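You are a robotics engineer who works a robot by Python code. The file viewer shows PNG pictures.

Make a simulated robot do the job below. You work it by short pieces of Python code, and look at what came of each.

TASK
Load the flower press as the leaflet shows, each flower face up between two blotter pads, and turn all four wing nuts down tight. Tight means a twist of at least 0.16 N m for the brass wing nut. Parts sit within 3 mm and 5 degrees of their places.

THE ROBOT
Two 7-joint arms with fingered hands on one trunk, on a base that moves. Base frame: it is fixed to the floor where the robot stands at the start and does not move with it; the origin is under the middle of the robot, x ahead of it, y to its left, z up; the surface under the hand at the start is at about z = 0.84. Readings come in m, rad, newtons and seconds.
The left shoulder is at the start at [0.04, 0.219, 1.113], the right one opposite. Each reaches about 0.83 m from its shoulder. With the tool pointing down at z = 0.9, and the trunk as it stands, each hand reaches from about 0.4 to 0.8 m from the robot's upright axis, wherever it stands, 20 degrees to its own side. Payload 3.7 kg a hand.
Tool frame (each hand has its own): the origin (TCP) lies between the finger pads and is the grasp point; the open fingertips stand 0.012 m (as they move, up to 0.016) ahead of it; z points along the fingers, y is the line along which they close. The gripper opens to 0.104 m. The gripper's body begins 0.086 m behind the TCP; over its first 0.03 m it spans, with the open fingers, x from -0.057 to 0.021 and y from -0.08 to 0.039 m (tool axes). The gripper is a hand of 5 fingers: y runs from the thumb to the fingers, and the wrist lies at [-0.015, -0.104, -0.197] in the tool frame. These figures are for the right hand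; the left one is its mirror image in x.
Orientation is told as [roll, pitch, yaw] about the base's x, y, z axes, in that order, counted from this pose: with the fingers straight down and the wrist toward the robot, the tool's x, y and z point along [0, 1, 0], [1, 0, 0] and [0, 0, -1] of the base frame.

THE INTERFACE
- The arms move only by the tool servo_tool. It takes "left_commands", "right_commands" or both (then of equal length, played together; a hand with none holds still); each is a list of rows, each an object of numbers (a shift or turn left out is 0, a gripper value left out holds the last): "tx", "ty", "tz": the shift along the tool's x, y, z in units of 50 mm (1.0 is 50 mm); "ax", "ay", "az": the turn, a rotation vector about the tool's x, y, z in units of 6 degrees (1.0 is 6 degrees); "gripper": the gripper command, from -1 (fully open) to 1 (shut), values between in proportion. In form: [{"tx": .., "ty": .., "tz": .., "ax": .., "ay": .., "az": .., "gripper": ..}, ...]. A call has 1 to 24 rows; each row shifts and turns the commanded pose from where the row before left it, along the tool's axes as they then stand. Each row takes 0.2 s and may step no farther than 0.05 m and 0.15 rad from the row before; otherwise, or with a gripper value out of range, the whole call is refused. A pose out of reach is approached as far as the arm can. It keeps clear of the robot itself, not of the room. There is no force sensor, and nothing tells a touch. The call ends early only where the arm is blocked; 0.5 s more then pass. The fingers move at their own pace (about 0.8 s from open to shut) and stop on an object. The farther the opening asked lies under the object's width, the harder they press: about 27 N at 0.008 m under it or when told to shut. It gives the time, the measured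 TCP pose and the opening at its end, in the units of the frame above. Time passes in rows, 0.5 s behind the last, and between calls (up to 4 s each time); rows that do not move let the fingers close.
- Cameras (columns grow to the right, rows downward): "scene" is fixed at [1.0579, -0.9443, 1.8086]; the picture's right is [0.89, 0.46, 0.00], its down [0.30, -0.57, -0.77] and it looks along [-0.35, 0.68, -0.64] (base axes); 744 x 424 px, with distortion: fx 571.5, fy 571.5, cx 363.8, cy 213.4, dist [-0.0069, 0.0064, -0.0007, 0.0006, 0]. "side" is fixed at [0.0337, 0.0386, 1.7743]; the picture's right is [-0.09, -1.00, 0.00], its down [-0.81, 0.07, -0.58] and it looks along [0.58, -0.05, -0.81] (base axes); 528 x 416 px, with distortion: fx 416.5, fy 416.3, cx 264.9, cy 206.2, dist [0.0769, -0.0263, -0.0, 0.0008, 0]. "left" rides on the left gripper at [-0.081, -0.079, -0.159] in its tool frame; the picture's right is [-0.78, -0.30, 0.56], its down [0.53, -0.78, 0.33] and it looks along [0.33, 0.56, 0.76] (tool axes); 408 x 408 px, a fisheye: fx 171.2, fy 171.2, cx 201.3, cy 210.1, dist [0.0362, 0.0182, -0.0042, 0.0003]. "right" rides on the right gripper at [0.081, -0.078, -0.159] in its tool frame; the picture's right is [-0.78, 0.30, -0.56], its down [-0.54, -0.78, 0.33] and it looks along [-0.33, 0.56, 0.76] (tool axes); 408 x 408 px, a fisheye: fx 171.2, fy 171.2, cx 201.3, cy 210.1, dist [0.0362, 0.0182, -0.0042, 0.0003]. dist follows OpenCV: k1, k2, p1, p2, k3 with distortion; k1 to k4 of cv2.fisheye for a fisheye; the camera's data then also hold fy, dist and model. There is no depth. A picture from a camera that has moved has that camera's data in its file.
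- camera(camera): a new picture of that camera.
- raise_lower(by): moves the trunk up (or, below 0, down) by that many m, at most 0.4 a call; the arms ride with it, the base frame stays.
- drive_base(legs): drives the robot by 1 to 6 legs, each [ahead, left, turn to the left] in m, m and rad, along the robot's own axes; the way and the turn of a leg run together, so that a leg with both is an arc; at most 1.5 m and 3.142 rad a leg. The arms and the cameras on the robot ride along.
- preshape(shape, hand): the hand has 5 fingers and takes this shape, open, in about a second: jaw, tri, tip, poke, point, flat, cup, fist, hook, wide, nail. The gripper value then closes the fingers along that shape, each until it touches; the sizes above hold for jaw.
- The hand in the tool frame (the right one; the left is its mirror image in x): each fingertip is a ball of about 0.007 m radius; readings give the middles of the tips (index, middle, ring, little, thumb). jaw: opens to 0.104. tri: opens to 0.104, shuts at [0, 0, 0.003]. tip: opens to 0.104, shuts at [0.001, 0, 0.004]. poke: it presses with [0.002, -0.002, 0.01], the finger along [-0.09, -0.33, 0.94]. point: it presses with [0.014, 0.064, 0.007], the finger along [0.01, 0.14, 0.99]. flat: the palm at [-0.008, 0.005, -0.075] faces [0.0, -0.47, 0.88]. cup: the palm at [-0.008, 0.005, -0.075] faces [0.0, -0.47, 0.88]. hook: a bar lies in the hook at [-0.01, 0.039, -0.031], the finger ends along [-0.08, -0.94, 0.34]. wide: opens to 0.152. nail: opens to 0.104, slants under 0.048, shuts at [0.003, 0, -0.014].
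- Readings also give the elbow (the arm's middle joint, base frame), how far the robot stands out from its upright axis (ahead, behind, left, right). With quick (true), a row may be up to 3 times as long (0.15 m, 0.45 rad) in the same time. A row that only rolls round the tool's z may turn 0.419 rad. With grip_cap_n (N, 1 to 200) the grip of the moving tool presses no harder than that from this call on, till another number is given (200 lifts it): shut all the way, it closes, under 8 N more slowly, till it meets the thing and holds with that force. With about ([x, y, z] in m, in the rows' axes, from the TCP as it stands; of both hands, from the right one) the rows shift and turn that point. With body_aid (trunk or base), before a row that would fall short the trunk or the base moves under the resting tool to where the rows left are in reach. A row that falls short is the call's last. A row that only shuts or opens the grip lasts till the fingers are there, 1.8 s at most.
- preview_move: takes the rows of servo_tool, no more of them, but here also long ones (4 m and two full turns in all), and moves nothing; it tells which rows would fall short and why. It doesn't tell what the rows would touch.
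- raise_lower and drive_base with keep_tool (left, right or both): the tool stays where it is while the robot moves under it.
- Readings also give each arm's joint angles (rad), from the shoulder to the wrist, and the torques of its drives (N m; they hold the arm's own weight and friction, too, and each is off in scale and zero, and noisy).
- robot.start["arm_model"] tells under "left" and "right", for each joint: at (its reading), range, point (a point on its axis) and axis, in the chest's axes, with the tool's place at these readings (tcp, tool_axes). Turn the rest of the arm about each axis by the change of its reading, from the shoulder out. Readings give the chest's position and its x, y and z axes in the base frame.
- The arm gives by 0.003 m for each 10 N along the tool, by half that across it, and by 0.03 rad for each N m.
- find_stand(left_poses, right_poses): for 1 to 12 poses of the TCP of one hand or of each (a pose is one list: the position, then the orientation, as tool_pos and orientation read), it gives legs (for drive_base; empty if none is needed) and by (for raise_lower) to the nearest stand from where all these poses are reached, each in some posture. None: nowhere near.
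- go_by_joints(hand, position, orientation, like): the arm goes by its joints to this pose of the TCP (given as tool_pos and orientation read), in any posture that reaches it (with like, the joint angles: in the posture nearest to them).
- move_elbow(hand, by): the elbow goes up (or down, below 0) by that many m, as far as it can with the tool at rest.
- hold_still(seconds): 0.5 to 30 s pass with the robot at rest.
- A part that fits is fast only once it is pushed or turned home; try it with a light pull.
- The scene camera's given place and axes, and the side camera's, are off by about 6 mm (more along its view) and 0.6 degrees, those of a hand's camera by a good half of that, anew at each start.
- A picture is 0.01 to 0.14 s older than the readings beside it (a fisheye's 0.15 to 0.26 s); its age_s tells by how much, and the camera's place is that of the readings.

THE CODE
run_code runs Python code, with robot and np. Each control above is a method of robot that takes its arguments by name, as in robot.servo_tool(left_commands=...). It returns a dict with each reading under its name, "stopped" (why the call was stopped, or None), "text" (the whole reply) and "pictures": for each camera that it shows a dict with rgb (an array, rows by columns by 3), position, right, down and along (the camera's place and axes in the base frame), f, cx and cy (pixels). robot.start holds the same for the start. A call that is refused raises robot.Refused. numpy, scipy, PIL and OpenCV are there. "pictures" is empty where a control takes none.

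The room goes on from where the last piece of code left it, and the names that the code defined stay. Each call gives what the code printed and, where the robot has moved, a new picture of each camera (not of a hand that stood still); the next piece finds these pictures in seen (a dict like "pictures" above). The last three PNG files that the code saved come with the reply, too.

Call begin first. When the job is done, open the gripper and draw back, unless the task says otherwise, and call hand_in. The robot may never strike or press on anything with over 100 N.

Request:
begin()

```text
The code runs in /workdir/runs/start0.
t: 0.0
left_tool_pos: [0.5559, 0.0586, 1.1185]
left_orientation: [0.001, 0.003, 0.0]
left_opening: 0.1032
left_shape: jaw
left_fingertips: [[-0.0058, 0.0583, 0.0024], [0.0112, 0.0591, 0.0039], [0.0283, 0.0604, -0.0003], [0.0427, 0.057, -0.0191], [0.0002, -0.0591, 0.0013]]
left_joint angles: [1.868, 0.377, -1.321, 1.471, -1.906, 1.648, -2.101]
left_joint torques: [16.32, -0.45, 7.04, -0.35, -0.64, -0.59, 0.19]
left_elbow: [0.3268, 0.3179, 1.2072]
right_tool_pos: [0.4048, -0.3614, 1.1004]
right_orientation: [0.001, 0.0, -0.002]
right_opening: 0.1036
right_shape: jaw
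right_fingertips: [[0.0059, 0.0581, 0.0035], [-0.0111, 0.0593, 0.0041], [-0.0277, 0.0586, 0.0006], [-0.0423, 0.0569, -0.0191], [-0.0002, -0.0592, 0.0023]]
right_joint angles: [1.257, 1.279, -0.485, 2.037, -1.723, 1.805, -2.541]
right_joint torques: [8.44, 2.85, 5.51, -0.27, -0.39, -0.69, 0.09]
right_elbow: [0.1394, -0.5196, 1.0962]
trunk travel left (down, up): [-0.35, 0.121]
robot x, y, heading: [0.0001, -0.0015, -0.002]
stands out: [0.632, 0.374, 0.388, 0.596]
chest position: [0.0018, -0.0016, 1.1115]
chest axes: [[1.0, 0.0, -0.0018], [0.0, 1.0, 0.0014], [0.0018, -0.0014, 1.0]]
at 0 s; pictures: scene, right, left, side
```

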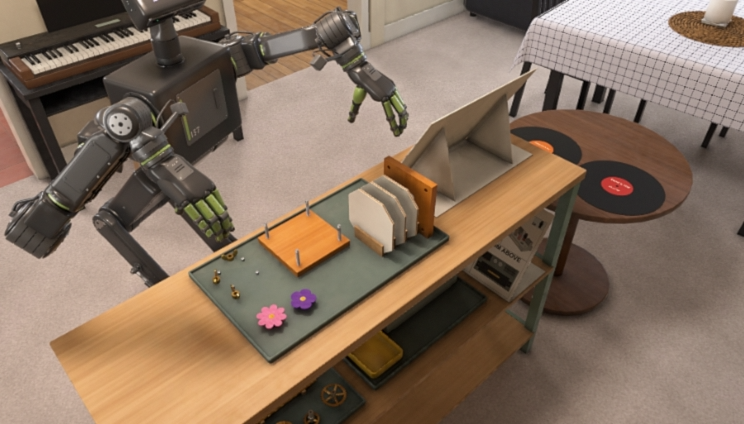

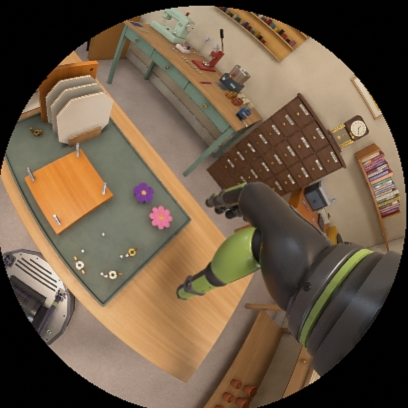

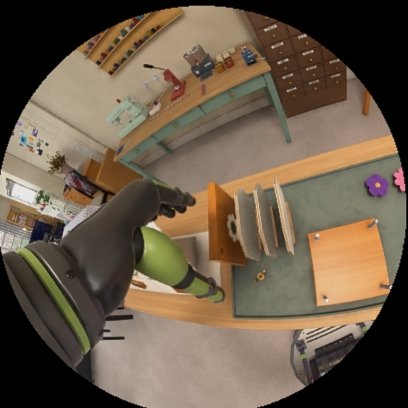

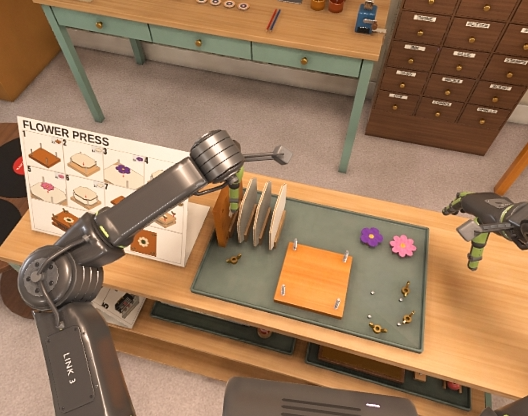

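```python
import cv2, numpy as np
from PIL import Image
print(robot.start.keys())
P=robot.start['pictures']
for k,v in P.items():
    print(k,{a:(b if a!='rgb' else b.shape) for a,b in v.items()})
def crop(p,box,s,name):
    im=Image.fromarray(p['rgb']).crop(box)
    im=im.resize((im.width*s,im.height*s),Image.BICUBIC); im.save(name)
crop(P['side'],(0,100,230,290),5,'a.png')
crop(P['side'],(180,160,440,360),5,'b.png')
crop(P['scene'],(180,140,460,370),4,'c.png')
print(robot.start['arm_model'])
```

```text
dict_keys(['stopped', 'text', 't', 'left_tool_pos', 'left_orientation', 'left_opening', 'left_shape', 'left_fingertips', 'left_joint angles', 'left_joint torques', 'left_elbow', 'right_tool_pos', 'right_orientation', 'right_opening', 'right_shape', 'right_fingertips', 'right_joint angles', 'right_joint torques', 'right_elbow', 'trunk travel left (down, up)', 'robot x, y, heading', 'stands out', 'chest position', 'chest axes', 'pictures', 'arm_model'])
scene {'position': array([ 1.0579, -0.9443,  1.8086]), 'right': array([0.8885, 0.4589, 0.    ]), 'down': array([ 0.2955, -0.5722, -0.7651]), 'along': array([-0.3511,  0.6798, -0.644 ]), 'f': 571.5, 'cx': 363.8, 'cy': 213.4, 'fy': 571.5, 'dist': array([-0.0069,  0.0064, -0.0007,  0.0006,  0.    ]), 'model': 'radial', 'age_s': 0.072, 'rgb': (424, 744, 3)}
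right {'position': array([ 0.327 , -0.2803,  1.2587]), 'right': array([ 0.2941, -0.7776,  0.5557]), 'down': array([-0.7779, -0.5326, -0.3335]), 'along': array([ 0.5553, -0.3342, -0.7616]), 'f': 171.2, 'cx': 201.3, 'cy': 210.1, 'fy': 171.2, 'dist': array([ 0.0362,  0.0182, -0.0042,  0.0003]), 'model': 'fisheye', 'age_s': 0.174, 'rgb': (408, 408, 3)}
left {'position': array([ 0.4775, -0.0228,  1.2779]), 'right': array([-0.2966, -0.775 , -0.5581]), 'down': array([-0.7771,  0.5356, -0.3307]), 'along': array([ 0.5551,  0.3356, -0.761 ]), 'f': 171.2, 'cx': 201.3, 'cy': 210.1, 'fy': 171.2, 'dist': array([ 0.0362,  0.0182, -0.0042,  0.0003]), 'model': 'fisheye', 'age_s': 0.196, 'rgb': (408, 408, 3)}
side {'position': array([0.0337, 0.0386, 1.7743]), 'right': array([-0.0854, -0.9963,  0.    ]), 'down': array([-0.8118,  0.0696, -0.5797]), 'along': array([ 0.5776, -0.0495, -0.8148]), 'f': 416.5, 'cx': 264.9, 'cy': 206.2, 'fy': 416.3, 'dist': array([ 0.0769, -0.0263, -0.    ,  0.0008,  0.    ]), 'model': 'radial', 'age_s': 0.101, 'rgb': (416, 528, 3)}
{'left': {'at': [1.86733, 0.37786, -1.32209, 1.47131, -1.90573, 1.64707, -2.1012], 'range': [[-1.15192, 2.96706], [-0.40143, 2.56563], [-2.56563, 2.56563], [0.03491, 2.51327], [-2.86234, 2.86234], [-2.00713, 2.00713], [-3.00197, 3.00197]], 'point': [[0.038, 0.1522, 0.0004], [0.038, 0.2207, 0.0003], [0.1226, 0.2559, 0.0263], [0.3252, 0.3199, 0.0937], [0.3758, 0.2485, 0.1328], [0.4467, 0.0774, 0.2059], [0.4799, 0.0773, 0.162]], 'axis': [[0.0, -1.0, 0.0014], [-0.2939, 0.0014, 0.9558], [-0.8884, -0.3693, -0.2726], [0.3717, -0.2301, -0.8994], [-0.3562, 0.8593, -0.3671], [0.6876, 0.5071, 0.5198], [-0.6037, 0.0015, 0.7972]], 'slides': [False, False, False, False, False, False, False], 'tcp': [0.5516, 0.062, 0.0089], 'tool_axes': [[-0.0002, 1.0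, -0.002], [1.0, 0.0002, 0.0024], [0.0024, -0.002, -1.0]]}, 'right': {'at': [1.25699, 1.28002, -0.48433, 2.03715, -1.72316, 1.80502, -2.54068], 'range': [[-1.15192, 2.96706], [-0.40143, 2.56563], [-2.56563, 2.56563], [0.03491, 2.51327], [-2.86234, 2.86234], [-2.00713, 2.00713], [-3.00197, 3.00197]], 'point': [[0.038, -0.149, 0.0009], [0.038, -0.2175, 0.001], [0.064, -0.3087, -0.0073], [0.1385, -0.5188, -0.0124], [0.1964, -0.483, 0.055], [0.2958, -0.3733, 0.1882], [0.3291, -0.3735, 0.1443]], 'axis': [[0.0, -1.0, 0.0014], [-0.3071, -0.0014, -0.9517], [0.2728, -0.9582, -0.0867], [-0.6638, -0.2527, 0.7039], [0.4993, 0.551, 0.6687], [-0.4496, 0.8245, -0.3436], [0.6045, -0.0023, -0.7966]], 'slides': [False, False, False, False, False, False, False], 'tcp': [0.401, -0.3589, -0.0088], 'tool_axes': [[0.0009, 1.0, -0.0022], [1.0, -0.0009, 0.0033], [0.0033, -0.0022, -1.0]]}}
at 0 s; pictures: a.png, b.png, c.png
```

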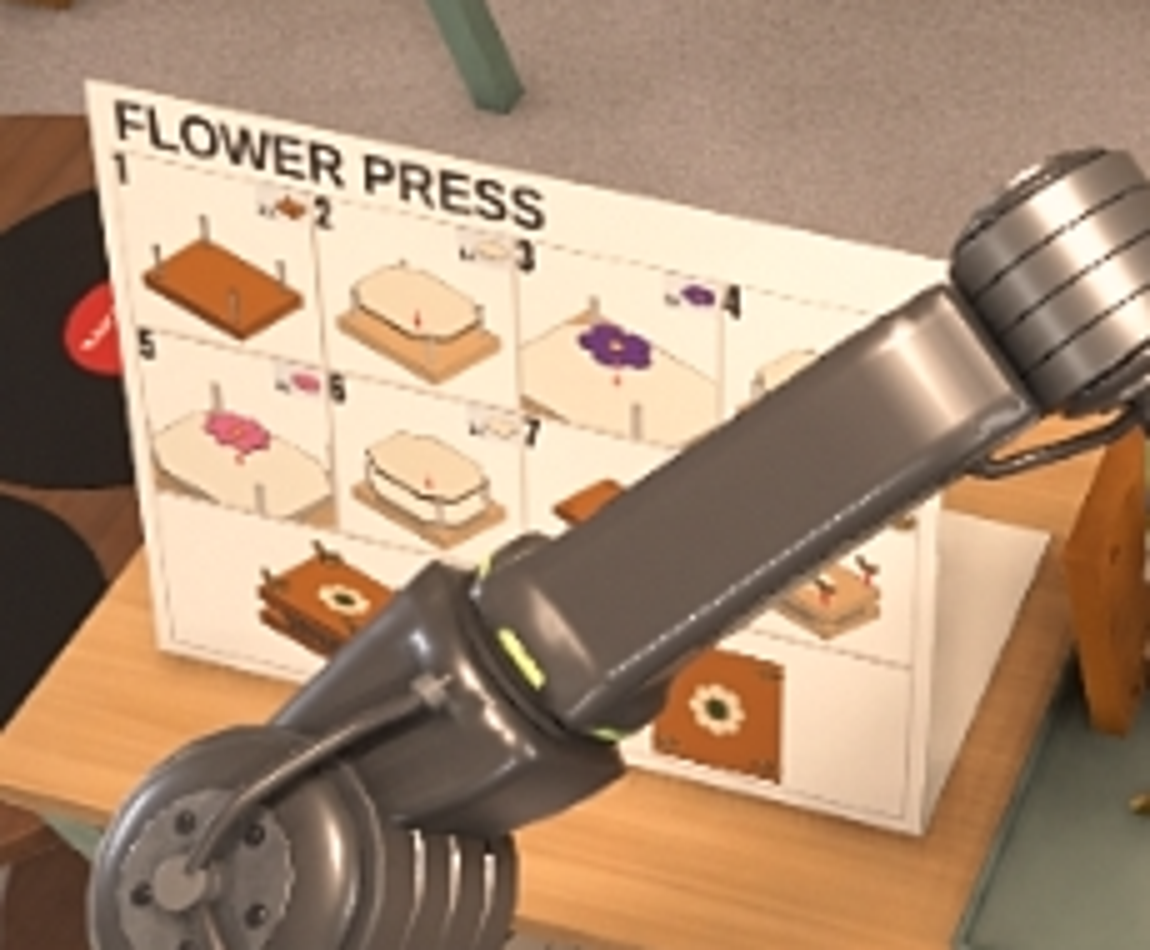

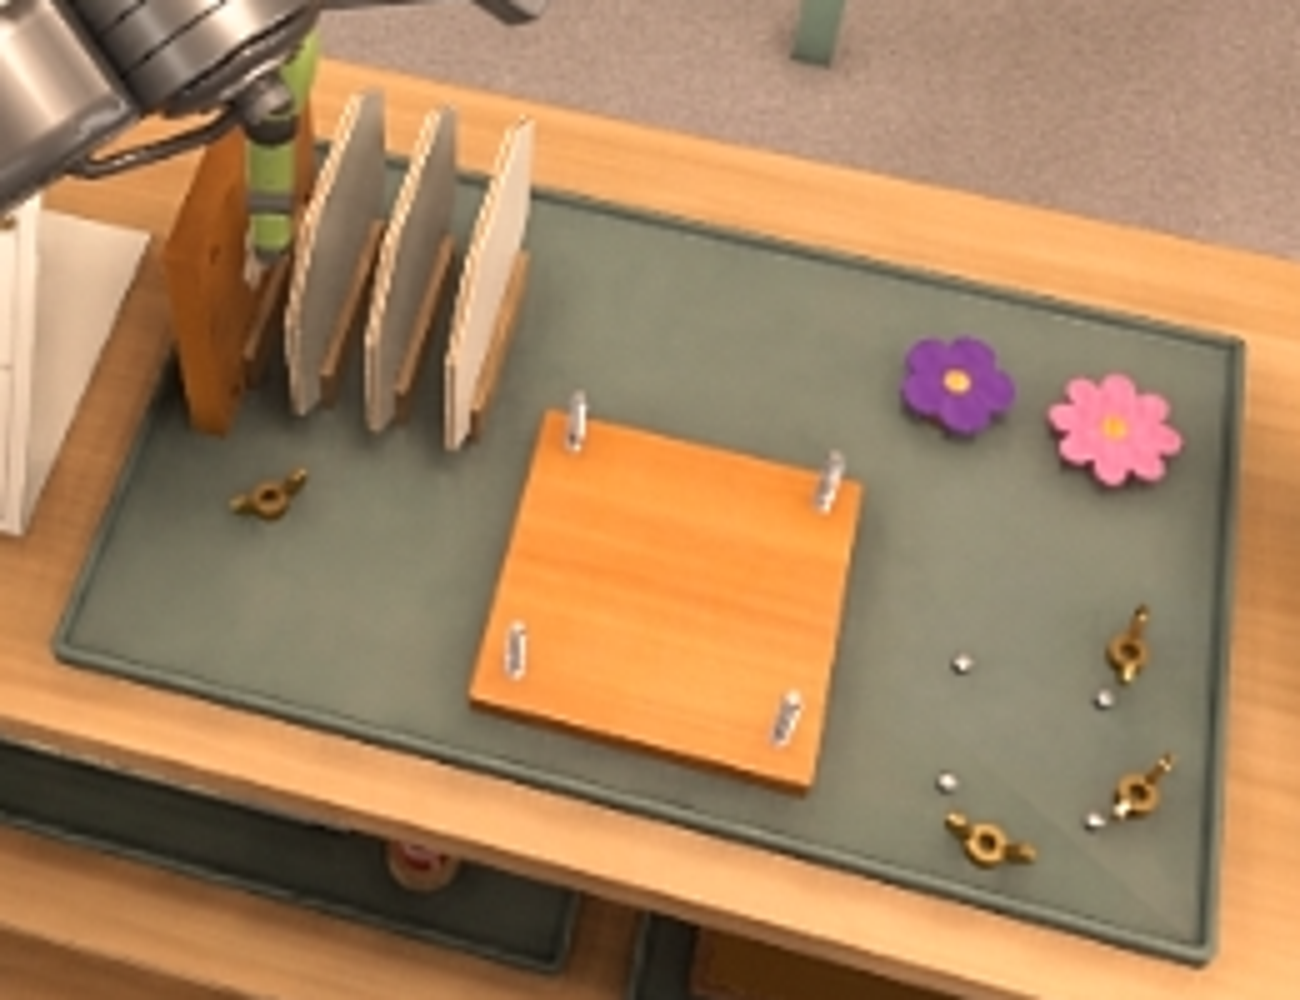

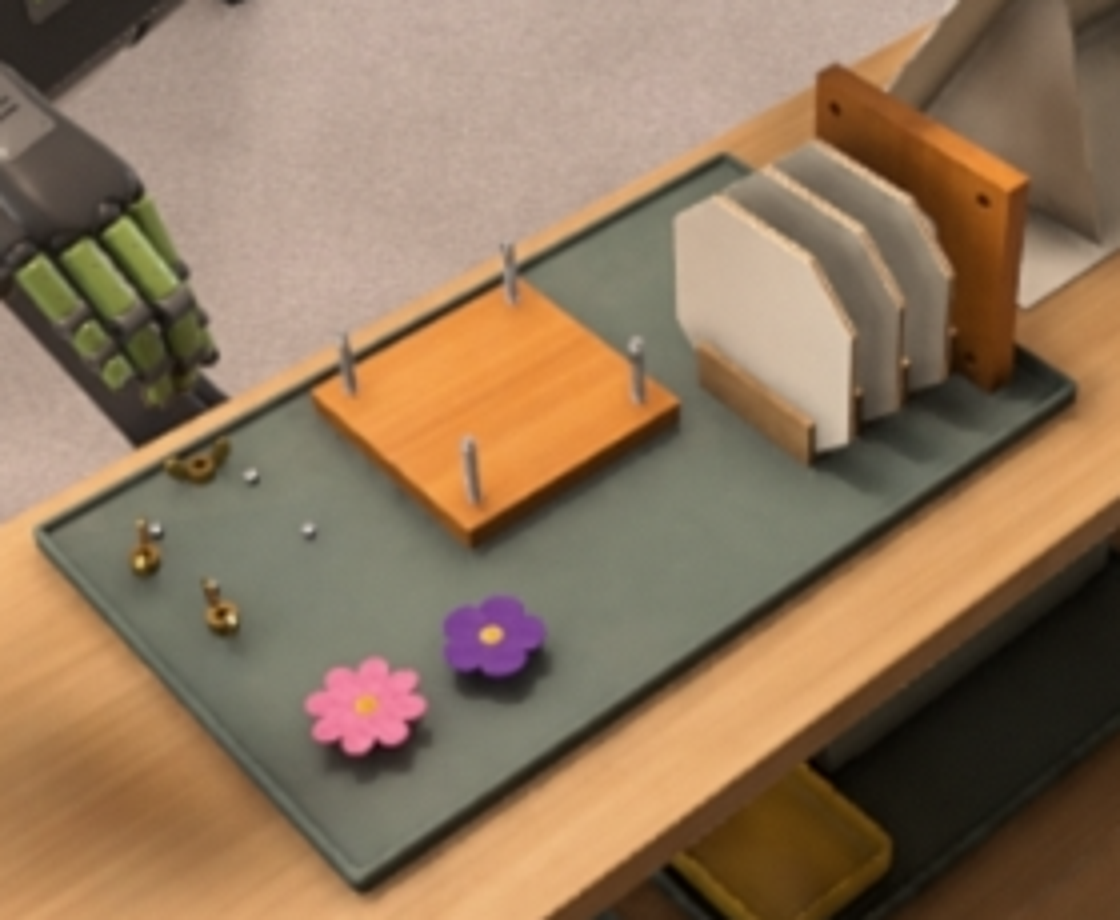

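```python
from scipy.spatial.transform import Rotation as Rot
np.set_printoptions(precision=4,suppress=True,linewidth=160)
R0=np.array([[0,1,0],[1,0,0],[0,0,-1.]]).T
def o2R(o): return Rot.from_euler('xyz',o).as_matrix()@R0
def R2o(R): return Rot.from_matrix(R@R0.T).as_euler('xyz')
def camR(p): return np.array([p['right'],p['down'],p['along']]).T
def K(p): return np.array([[p['f'],0,p['cx']],[0,p['fy'],p['cy']],[0,0,1.]])
def proj(p,X):
    X=np.atleast_2d(np.array(X,float)); c=(X-p['position'])@camR(p)
    if p['model']=='fisheye':
        r=np.hypot(c[:,0],c[:,1]); th=np.arctan2(r,c[:,2]); k=p['dist']
        td=th*(1+k[0]*th**2+k[1]*th**4+k[2]*th**6+k[3]*th**8)
        s=td/np.maximum(r,1e-12)
        return np.c_[p['f']*c[:,0]*s+p['cx'],p['fy']*c[:,1]*s+p['cy']]
    x=c[:,0]/c[:,2]; y=c[:,1]/c[:,2]; k1,k2,p1,p2,k3=p['dist']; r2=x*x+y*y
    d=1+k1*r2+k2*r2**2+k3*r2**3
    return np.c_[p['f']*(x*d+2*p1*x*y+p2*(r2+2*x*x))+p['cx'],p['fy']*(y*d+p1*(r2+2*y*y)+2*p2*x*y)+p['cy']]
def ray(p,uv):
    u,v=uv
    if p['model']=='fisheye':
        x=(u-p['cx'])/p['f']; y=(v-p['cy'])/p['fy']; td=np.hypot(x,y); th=td; k=p['dist']
        for i in range(30): th=td/(1+k[0]*th**2+k[1]*th**4+k[2]*th**6+k[3]*th**8)
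        c=np.array([x/td*np.sin(th),y/td*np.sin(th),np.cos(th)])
    else:
        q=cv2.undistortPoints(np.array([[[u,v]]],float),K(p),np.array(p['dist']))[0,0]
        c=np.array([q[0],q[1],1.]); c/=np.linalg.norm(c)
    d=camR(p)@c
    return d/np.linalg.norm(d)
def onz(p,uv,z):
    d=ray(p,uv); return p['position']+d*(z-p['position'][2])/d[2]
def tri(obs):
    A=np.zeros((3,3)); b=np.zeros(3)
    for p,uv in obs:
        d=ray(p,uv); M=np.eye(3)-np.outer(d,d); A+=M; b+=M@p['position']
    X=np.linalg.solve(A,b)
    return X,[np.round(proj(p,X)[0]-uv,1) for p,uv in obs]
def cb(u,v): return (180+(u+.5)/5-.5,160+(v+.5)/5-.5)
def cc(u,v): return (180+(u+.5)/4-.5,140+(v+.5)/4-.5)
pairs={'purple':((957,381),(491,635)),'pink':((1115,428),(366,705)),
'c_far_l':((546,410),(680,402)),'c_far_r':((863,485),(470,530)),'c_near_r':((810,783),(313,394)),
'boltFLtop':((578,398),(636,343)),'boltFRtop':((835,458),(469,442)),'boltNRtop':((793,697),(345,337)),'boltNLtop':((516,628),(508,247)),
'boltFLbot':((575,446),(639,401)),'boltFRbot':((822,507),(474,502)),'boltNRbot':((780,740),(351,394)),'boltNLbot':((516,673),(511,302)),
'dot1':((962,663),(308,530)),'dot2':((946,781),(251,476)),'dot3':((1094,821),(156,529)),
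'nutA':((1129,652),(222,614)),'nutB':((1138,793),(145,558)),'nutC':((987,845),(199,464)),
'trayFR':((1243,342),(360,884)),'trayNR':((1210,957),(38,532)),'trayNL':((57,650),(724,154))}
for k,(a,b) in pairs.items():
    print(k,*tri([(P['side'],cb(*a)),(P['scene'],cc(*b))]))
```

```text
purple [ 0.5599 -0.2728  0.8734] [array([-0.6, -0.4]), array([-0.8,  0.3])]
pink [ 0.5271 -0.3436  0.8728] [array([-0.6, -0.4]), array([-0.8,  0.2])]
c_far_l [ 0.5618 -0.0643  0.873 ] [array([-1. , -0.9]), array([-1.2,  0.6])]
c_far_r [ 0.5067 -0.2127  0.8734] [array([-1.1, -0.8]), array([-1.4,  0.5])]
c_near_r [ 0.3611 -0.1585  0.8727] [array([-0.9, -0.7]), array([-1. ,  0.3])]
boltFLtop [ 0.5394 -0.0751  0.9199] [array([-0.9, -0.8]), array([-1.1,  0.5])]
boltFRtop [ 0.497  -0.1904  0.9194] [array([-0.8, -0.6]), array([-1. ,  0.4])]
boltNRtop [ 0.383  -0.1483  0.919 ] [array([-1.1, -0.9]), array([-1.2,  0.4])]
boltNLtop [ 0.4246 -0.0325  0.9195] [array([-1. , -0.9]), array([-1.1,  0.5])]
boltFLbot [ 0.5398 -0.0759  0.8739] [array([-1.1, -0.9]), array([-1.3,  0.6])]
boltFRbot [ 0.4965 -0.1913  0.8722] [array([-0.9, -0.7]), array([-1. ,  0.4])]
boltNRbot [ 0.3818 -0.1487  0.8733] [array([-1. , -0.8]), array([-1.1,  0.3])]
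boltNLbot [ 0.4233 -0.0334  0.8748] [array([-1.2, -1. ]), array([-1.3,  0.5])]
dot1 [ 0.4166 -0.2435  0.8597] [array([-0.7, -0.5]), array([-0.8,  0.2])]
dot2 [ 0.3613 -0.2228  0.86  ] [array([-0.7, -0.5]), array([-0.7,  0.2])]
dot3 [ 0.3386 -0.2832  0.86  ] [array([-0.8, -0.5]), array([-0.8,  0.2])]
nutA [ 0.4145 -0.3205  0.8632] [array([-0.7, -0.4]), array([-0.7,  0.2])]
nutB [ 0.3489 -0.3055  0.8619] [array([-0.7, -0.5]), array([-0.8,  0.2])]
nutC [ 0.3305 -0.2322  0.8641] [array([-0.9, -0.7]), array([-0.9,  0.2])]
trayFR [ 0.5803 -0.4292  0.8572] [array([-0.5, -0.3]), array([-0.7,  0.2])]
trayNR [ 0.2783 -0.3155  0.8586] [array([-1.1, -0.7]), array([-1. ,  0.2])]
trayNL [0.4614 0.1805 0.861 ] [array([-1.8, -1.7]), array([-1.8,  1. ])]
at 0 s; pictures: none, as the robot has not moved
```

```python
S=dict(robot.start)
LOG=[]
def upd(r):
    global S
    for k,v in r.items():
        if k not in('pictures',): S[k]=v
    if r.get('stopped'): print('STOPPED:',r['stopped'])
    return r
def pose(h): return np.array(S[h+'_tool_pos'],float),o2R(S[h+'_orientation'])
def mkrows(p0,Ra,wps,step=0.04,rot=0.13,grip=None):
    rows=[]; p=p0.copy(); R=Ra.copy()
    for (p1,R1) in wps:
        p1=np.array(p1,float)
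        rv=Rot.from_matrix(R.T@R1).as_rotvec()
        n=max(1,int(np.ceil(max(np.linalg.norm(p1-p)/step,np.linalg.norm(rv)/rot)-1e-6)))
        dp=(p1-p)/n; dR=Rot.from_rotvec(rv/n).as_matrix()
        for i in range(n):
            t=R.T@dp/0.05; a=rv/n/np.radians(6)
            row=dict(tx=float(t[0]),ty=float(t[1]),tz=float(t[2]),ax=float(a[0]),ay=float(a[1]),az=float(a[2]))
            if grip is not None: row['gripper']=float(grip)
            rows.append(row); p=p+dp; R=R@dR
    return rows
def show(h):
    print(h,'pos',np.array(S[h+'_tool_pos']),'ori',np.array(S[h+'_orientation']),'open',S[h+'_opening'],'q',S[h+'_joint angles'],'t',S['t'])
def move(h,p1,R1=None,step=0.04,rot=0.13,grip=None,quiet=False,**kw):
    p0,Ra=pose(h)
    if R1 is None: R1=Ra
    rows=mkrows(p0,Ra,[(p1,R1)],step,rot,grip)
    for i in range(0,len(rows),24):
        r=upd(robot.servo_tool(**{h+'_commands':rows[i:i+24]},**kw))
        if r.get('stopped'): break
    if not quiet: show(h)
    return r
def prev(h,wps):
    p0,Ra=pose(h)
    rows=mkrows(p0,Ra,wps,step=0.2,rot=0.5)
    return robot.preview_move(**{h+'_commands':rows})['text']
print(prev('left',[([0.33,0.22,1.12],R0)]))
r=move('left',[0.36,0.2,1.13],R0)
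print(r['text']); print(r['pictures'].keys())
```

```text
every row is in reach
left fingertips at the last pose, as now bent (base frame): [[0.386, 0.215, 1.118], [0.387, 0.232, 1.117], [0.388, 0.249, 1.121], [0.385, 0.264, 1.14], [0.269, 0.221, 1.118]]
left pos [0.3596 0.2014 1.1302] ori [-0.001 -0.003  0.   ] open 0.1038 q [1.991, 0.998, -1.138, 2.238, -1.518, 1.836, -1.92] t 2.7
t: 2.7
left_tool_pos: [0.3596, 0.2014, 1.1302]
left_orientation: [-0.001, -0.003, 0.0]
left_opening: 0.1038
left_shape: jaw
left_fingertips: [[-0.0058, 0.0583, 0.0024], [0.0112, 0.0591, 0.0039], [0.0283, 0.0604, -0.0003], [0.0427, 0.057, -0.0191], [0.0002, -0.0591, 0.0013]]
left_joint angles: [1.991, 0.998, -1.138, 2.238, -1.518, 1.836, -1.92]
left_joint torques: [9.94, -2.4, 5.48, -2.97, -0.62, -0.36, 0.2]
left_elbow: [0.2056, 0.4754, 1.1949]
right_tool_pos: [0.4045, -0.3618, 1.0998]
right_orientation: [0.002, 0.002, 0.0]
right_opening: 0.1036
right_shape: jaw
right_fingertips: [[0.0059, 0.0581, 0.0035], [-0.0111, 0.0593, 0.0041], [-0.0277, 0.0586, 0.0006], [-0.0423, 0.0569, -0.0191], [-0.0002, -0.0592, 0.0023]]
right_joint angles: [1.257, 1.278, -0.485, 2.033, -1.724, 1.805, -2.543]
right_joint torques: [8.27, 2.89, 5.71, -0.03, -0.37, -0.65, 0.09]
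right_elbow: [0.14, -0.5209, 1.0967]
left joints allow a turn about the tool's z of: [0.873, -5.061]
trunk travel left (down, up): [-0.35, 0.121]
robot x, y, heading: [0.0001, -0.0015, -0.002]
stands out: [0.481, 0.374, 0.545, 0.595]
chest position: [-0.0003, 0.0002, 1.1116]
chest axes: [[1.0, 0.0, -0.0009], [0.0, 1.0, 0.0006], [0.0009, -0.0006, 1.0]]
dict_keys([])
at 3 s; pictures: scene, left, side
```

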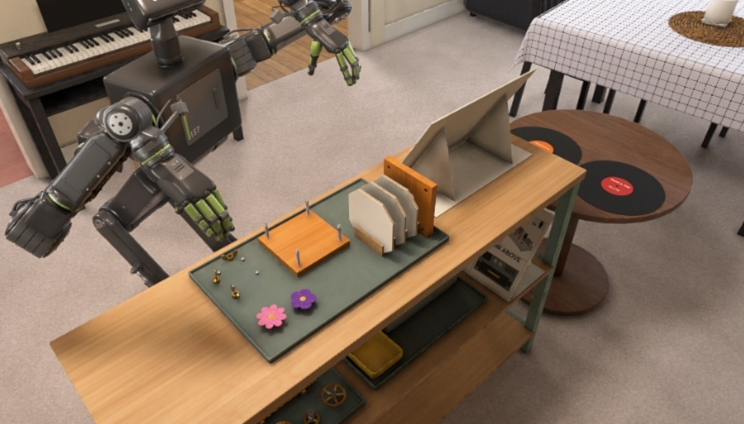

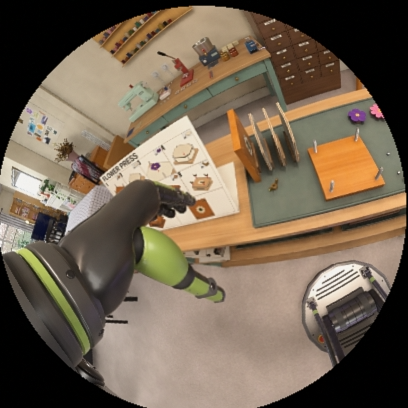

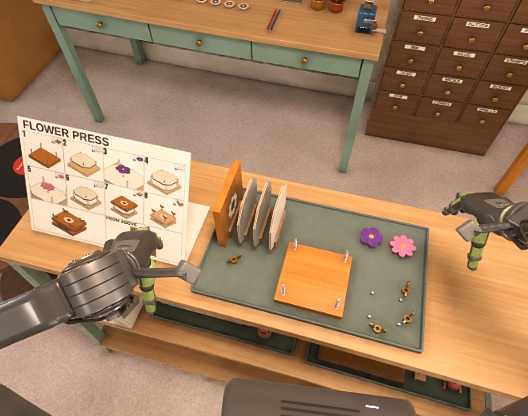

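```python
crop(seen['side'],(10,110,200,280),7,'a.png')
crop(seen['left'],(90,100,320,240),5,'b.png')
```

```text
at 3 s; pictures: a.png, b.png
```

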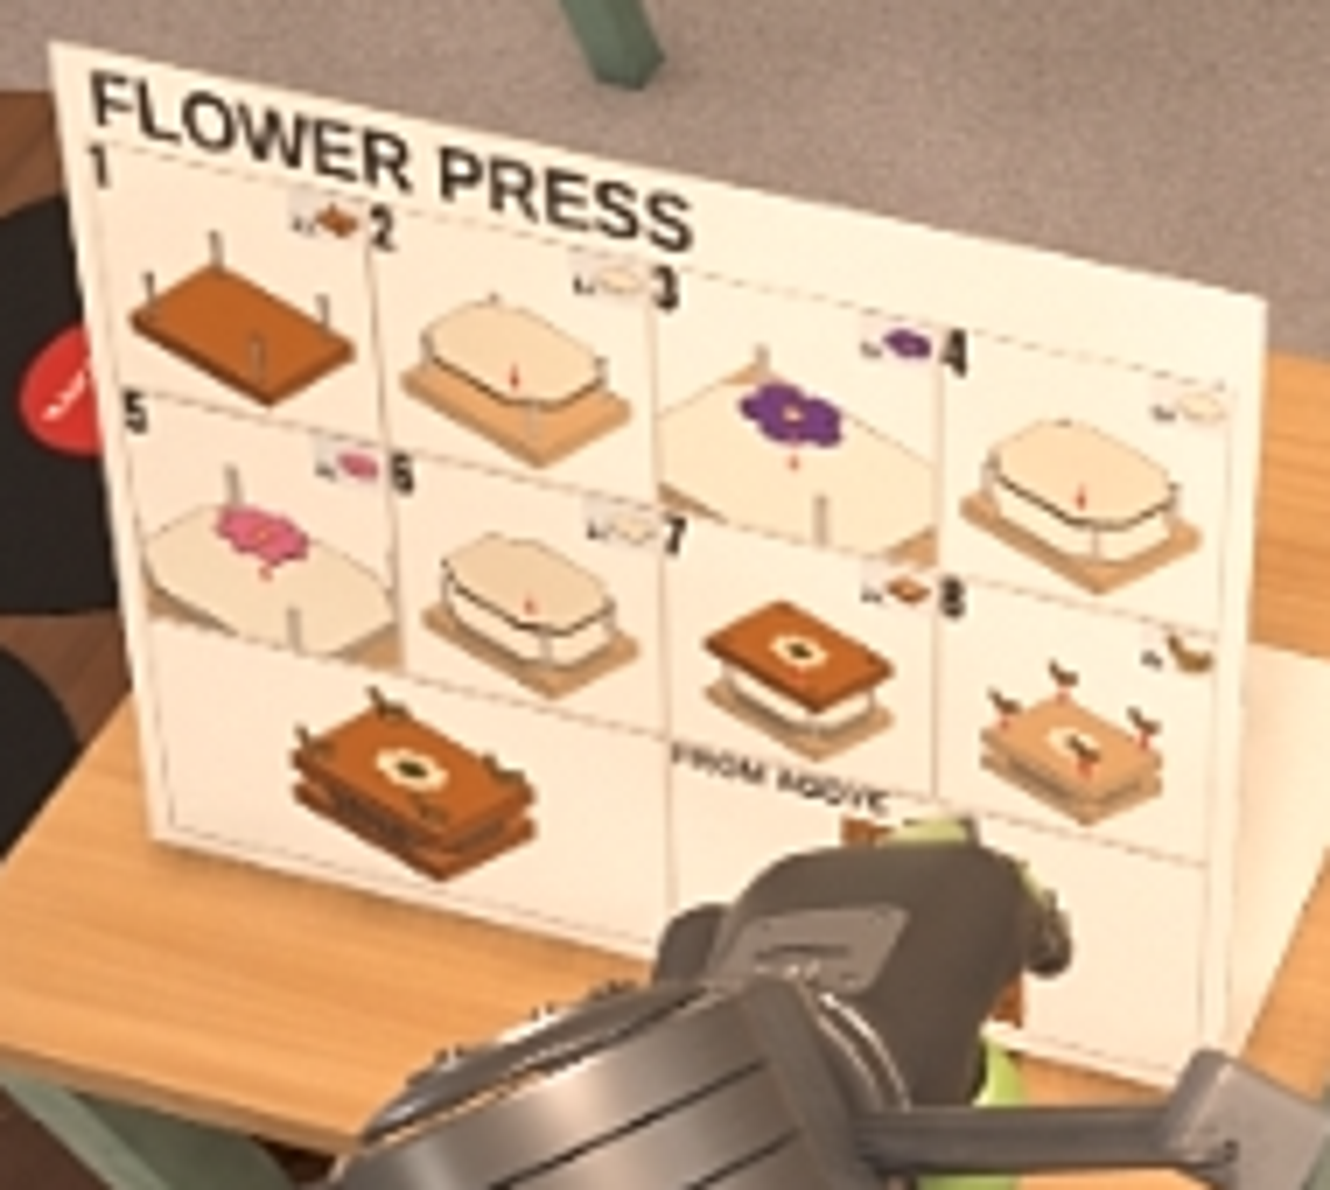

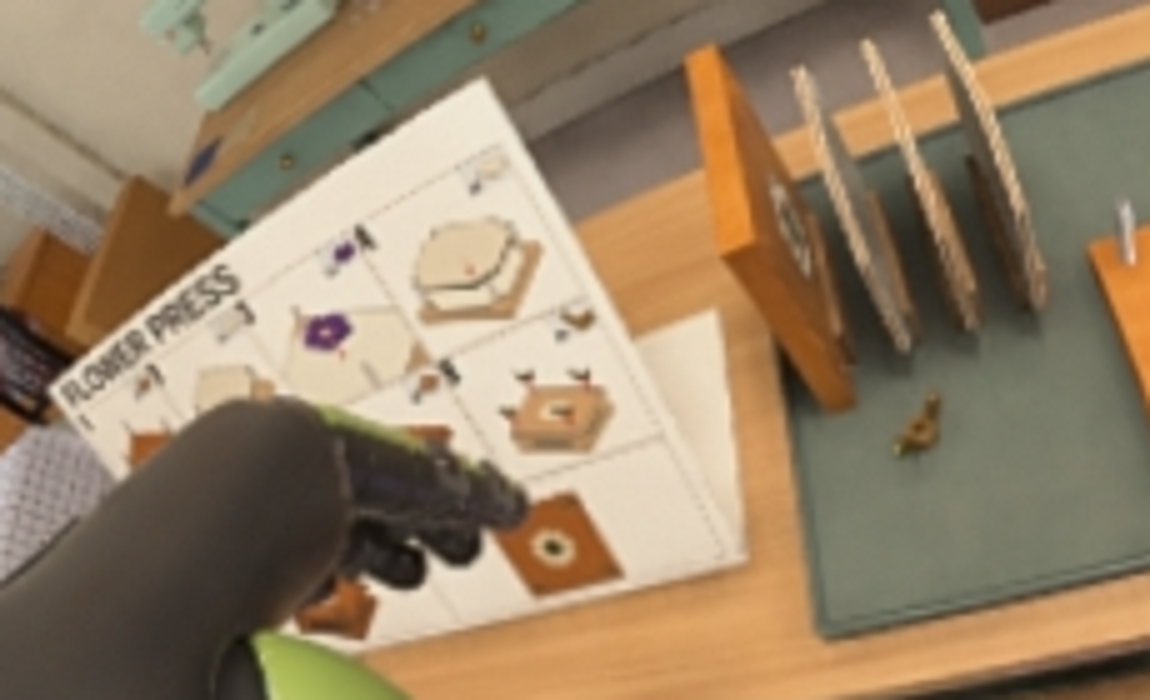

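```python
import time
def cr(box,s): return lambda u,v:(box[0]+(u+.5)/s-.5,box[1]+(v+.5)/s-.5)
fa=cr((10,110),7); fb=cr((90,100),5)
for n,a,b in [('TL',(50,42),(48,385)),('TR',(1265,300),(484,78)),('p3',(792,412),(327,333)),('p8',(1075,745),(556,412))]:
    print(n,tri([(seen['side'],fa(*a)),(seen['left'],fb(*b))]))
print(onz(seen['side'],fa(155,838),0.85),onz(seen['left'],fb(745,560),0.85))
# rack
sc=P['scene']; sd=seen['side']
crop(sd,(195,150,315,280),9,'a.png'); crop(sc,(335,145,455,265),9,'b.png'); crop(P['left'],(195,165,315,295),9,'c.png')
```

```text
TL (array([0.7926, 0.5277, 1.118 ]), [array([-0.,  0.]), array([ 0., -0.])])
TR (array([0.6609, 0.1476, 1.1088]), [array([-0.7, -0. ]), array([ 0.6, -0.4])])
p3 (array([0.6774, 0.3085, 1.05  ]), [array([-1.2,  0.7]), array([ 0.5, -0.9])])
p8 (array([0.5993, 0.2317, 0.9638]), [array([-1.2,  0.5]), array([ 0.6, -0.9])])
[0.6675 0.5861 0.85  ] [0.5205 0.2025 0.85  ]
at 3 s; pictures: a.png, b.png, c.png
```

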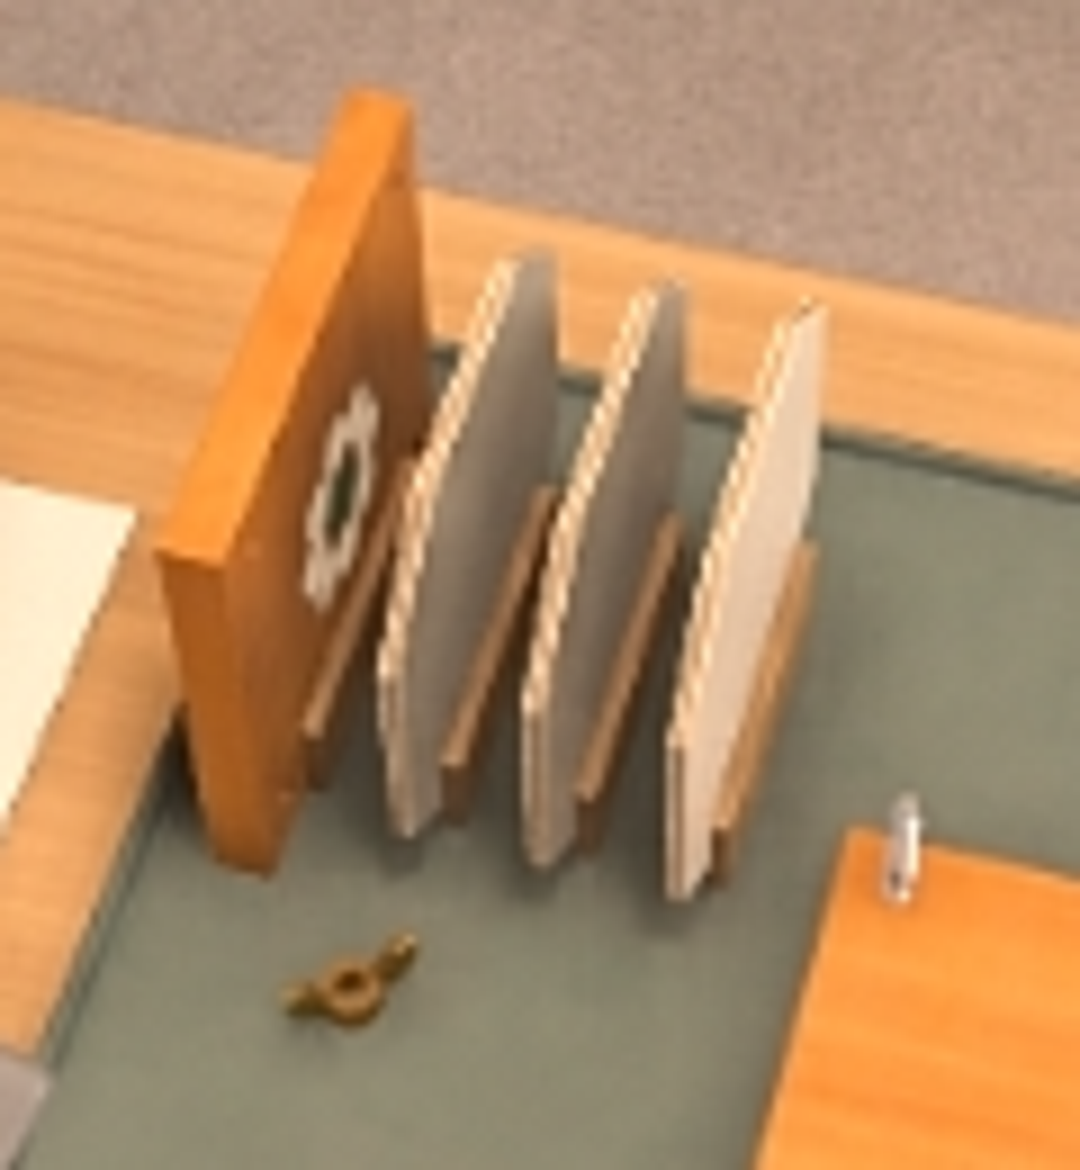

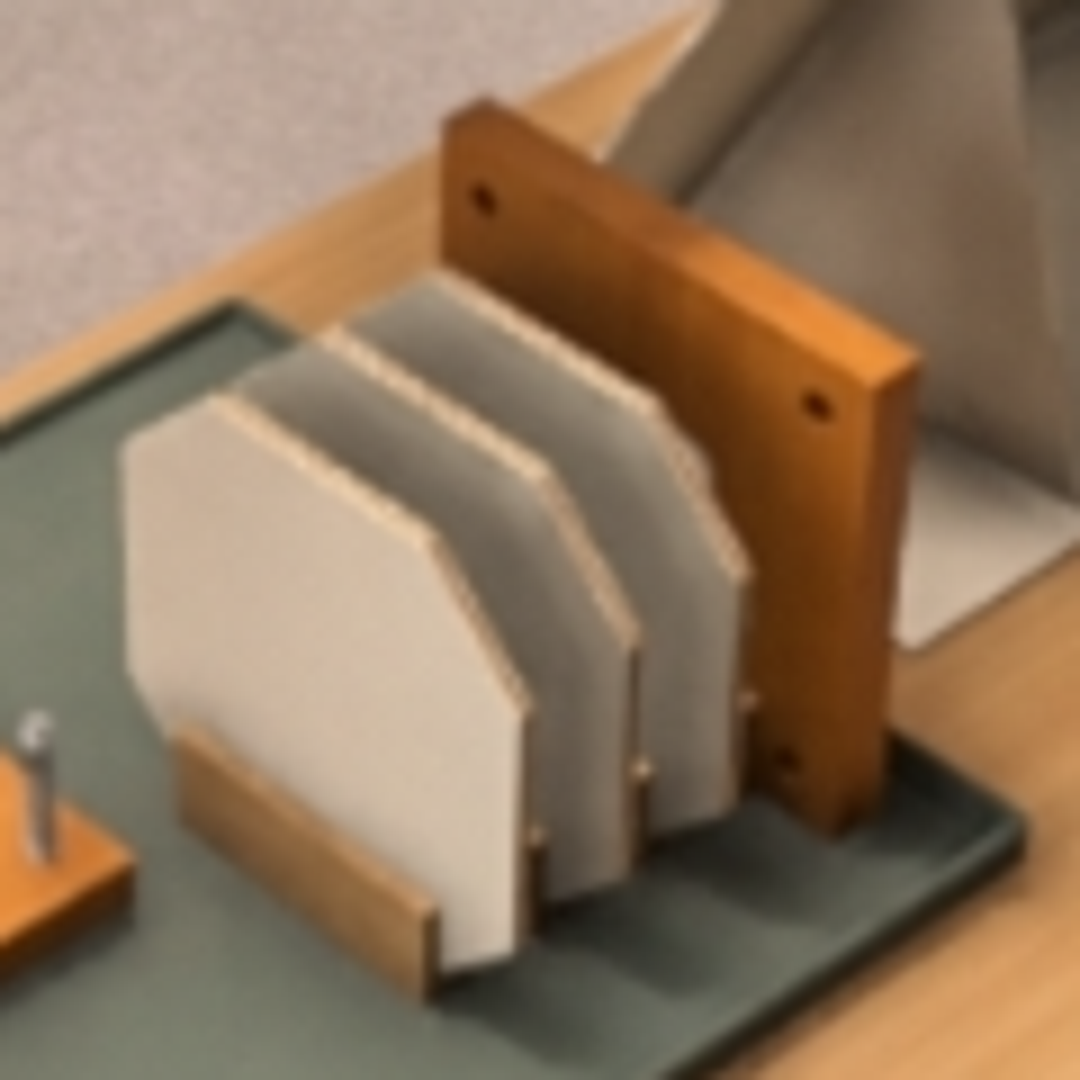

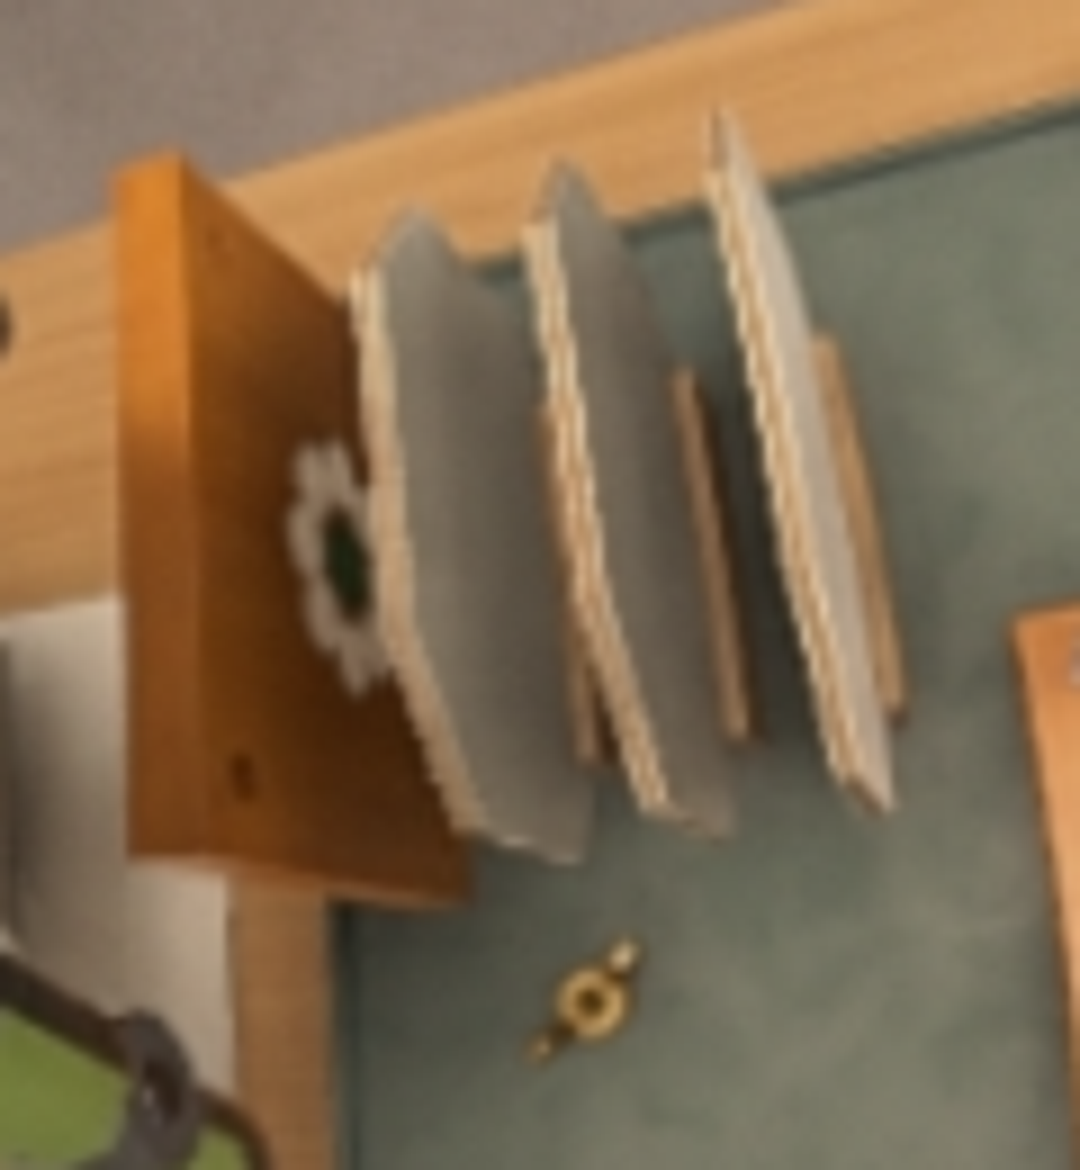

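```python
def Rz(d): return Rot.from_euler('z',d,degrees=True).as_matrix()
def down(yaw): return Rz(yaw)@R0
print(prev('left',[([0.42,0.35,1.12],down(10)),([0.52,0.45,1.06],down(20))]))
```

```text
every row is in reach
left fingertips at the last pose, as now bent (base frame): [[0.575, 0.464, 1.057], [0.57, 0.48, 1.056], [0.565, 0.497, 1.06], [0.557, 0.51, 1.079], [0.463, 0.43, 1.058]]
at 3 s; pictures: scene, side
```

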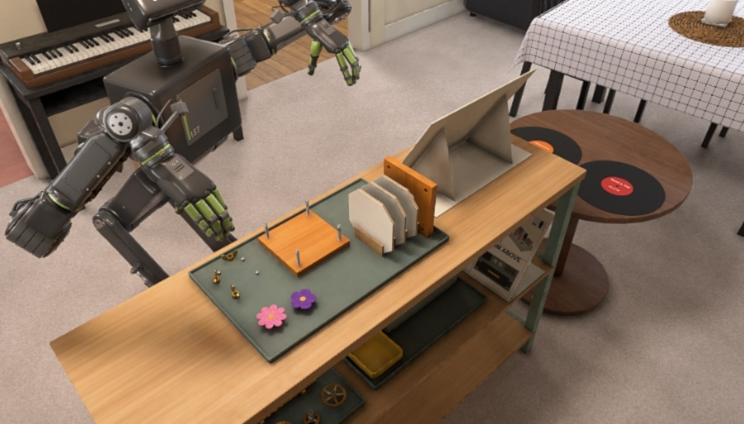

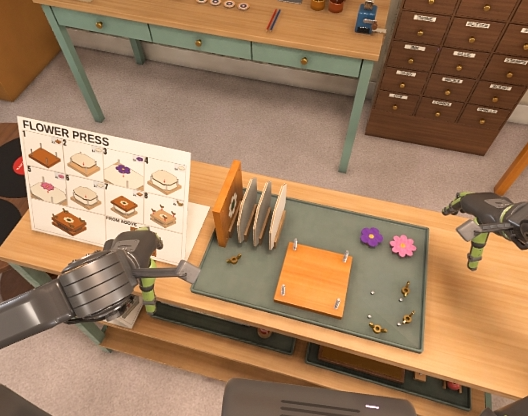

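```python
def cam(c):
    r=robot.camera(camera=c); upd(r); return r['pictures'][c]
def ortho(p,O,ex,ey,w,h,res,interp=cv2.INTER_CUBIC):
    # image centre O, right ex, up ey; w,h in m; res m/px
    W=int(round(w/res)); H=int(round(h/res))
    a=(np.arange(W)-W/2)*res; b=-(np.arange(H)-H/2)*res
    A,B=np.meshgrid(a,b)
    X=np.array(O)+A.reshape(-1,1)*np.array(ex)+B.reshape(-1,1)*np.array(ey)
    uv=proj(p,X).astype(np.float32)
    return cv2.remap(p['rgb'],uv[:,0].reshape(H,W),uv[:,1].reshape(H,W),interp)
def save(im,n): Image.fromarray(im).save(n)
move('left',[0.42,0.35,1.12],down(10)); move('left',[0.54,0.46,1.05],down(20))
pl=cam('left')
TL=np.array([0.7926,0.5277,1.113]);TR=np.array([0.657,0.1476,1.113]);BR=np.array([0.5205,0.2025,0.85])
ex=(TR-TL)/np.linalg.norm(TR-TL); ey=TR-BR; ey-=ex*(ey@ex); ey/=np.linalg.norm(ey)
save(ortho(pl,(TL+BR)/2,ex,ey,0.42,0.32,0.00033),'a.png')
```

```text
left pos [0.4204 0.3503 1.1197] ori [-0.002  0.003  0.176] open 0.1038 q [1.883, 1.281, -1.182, 1.993, -1.703, 1.744, -2.318] t 4.7
left pos [0.5385 0.4612 1.054 ] ori [ 0.    -0.003  0.343] open 0.1038 q [1.733, 1.197, -1.33, 1.51, -1.92, 1.438, -2.525] t 6.2
at 6 s; pictures: scene, left, side, a.png
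```

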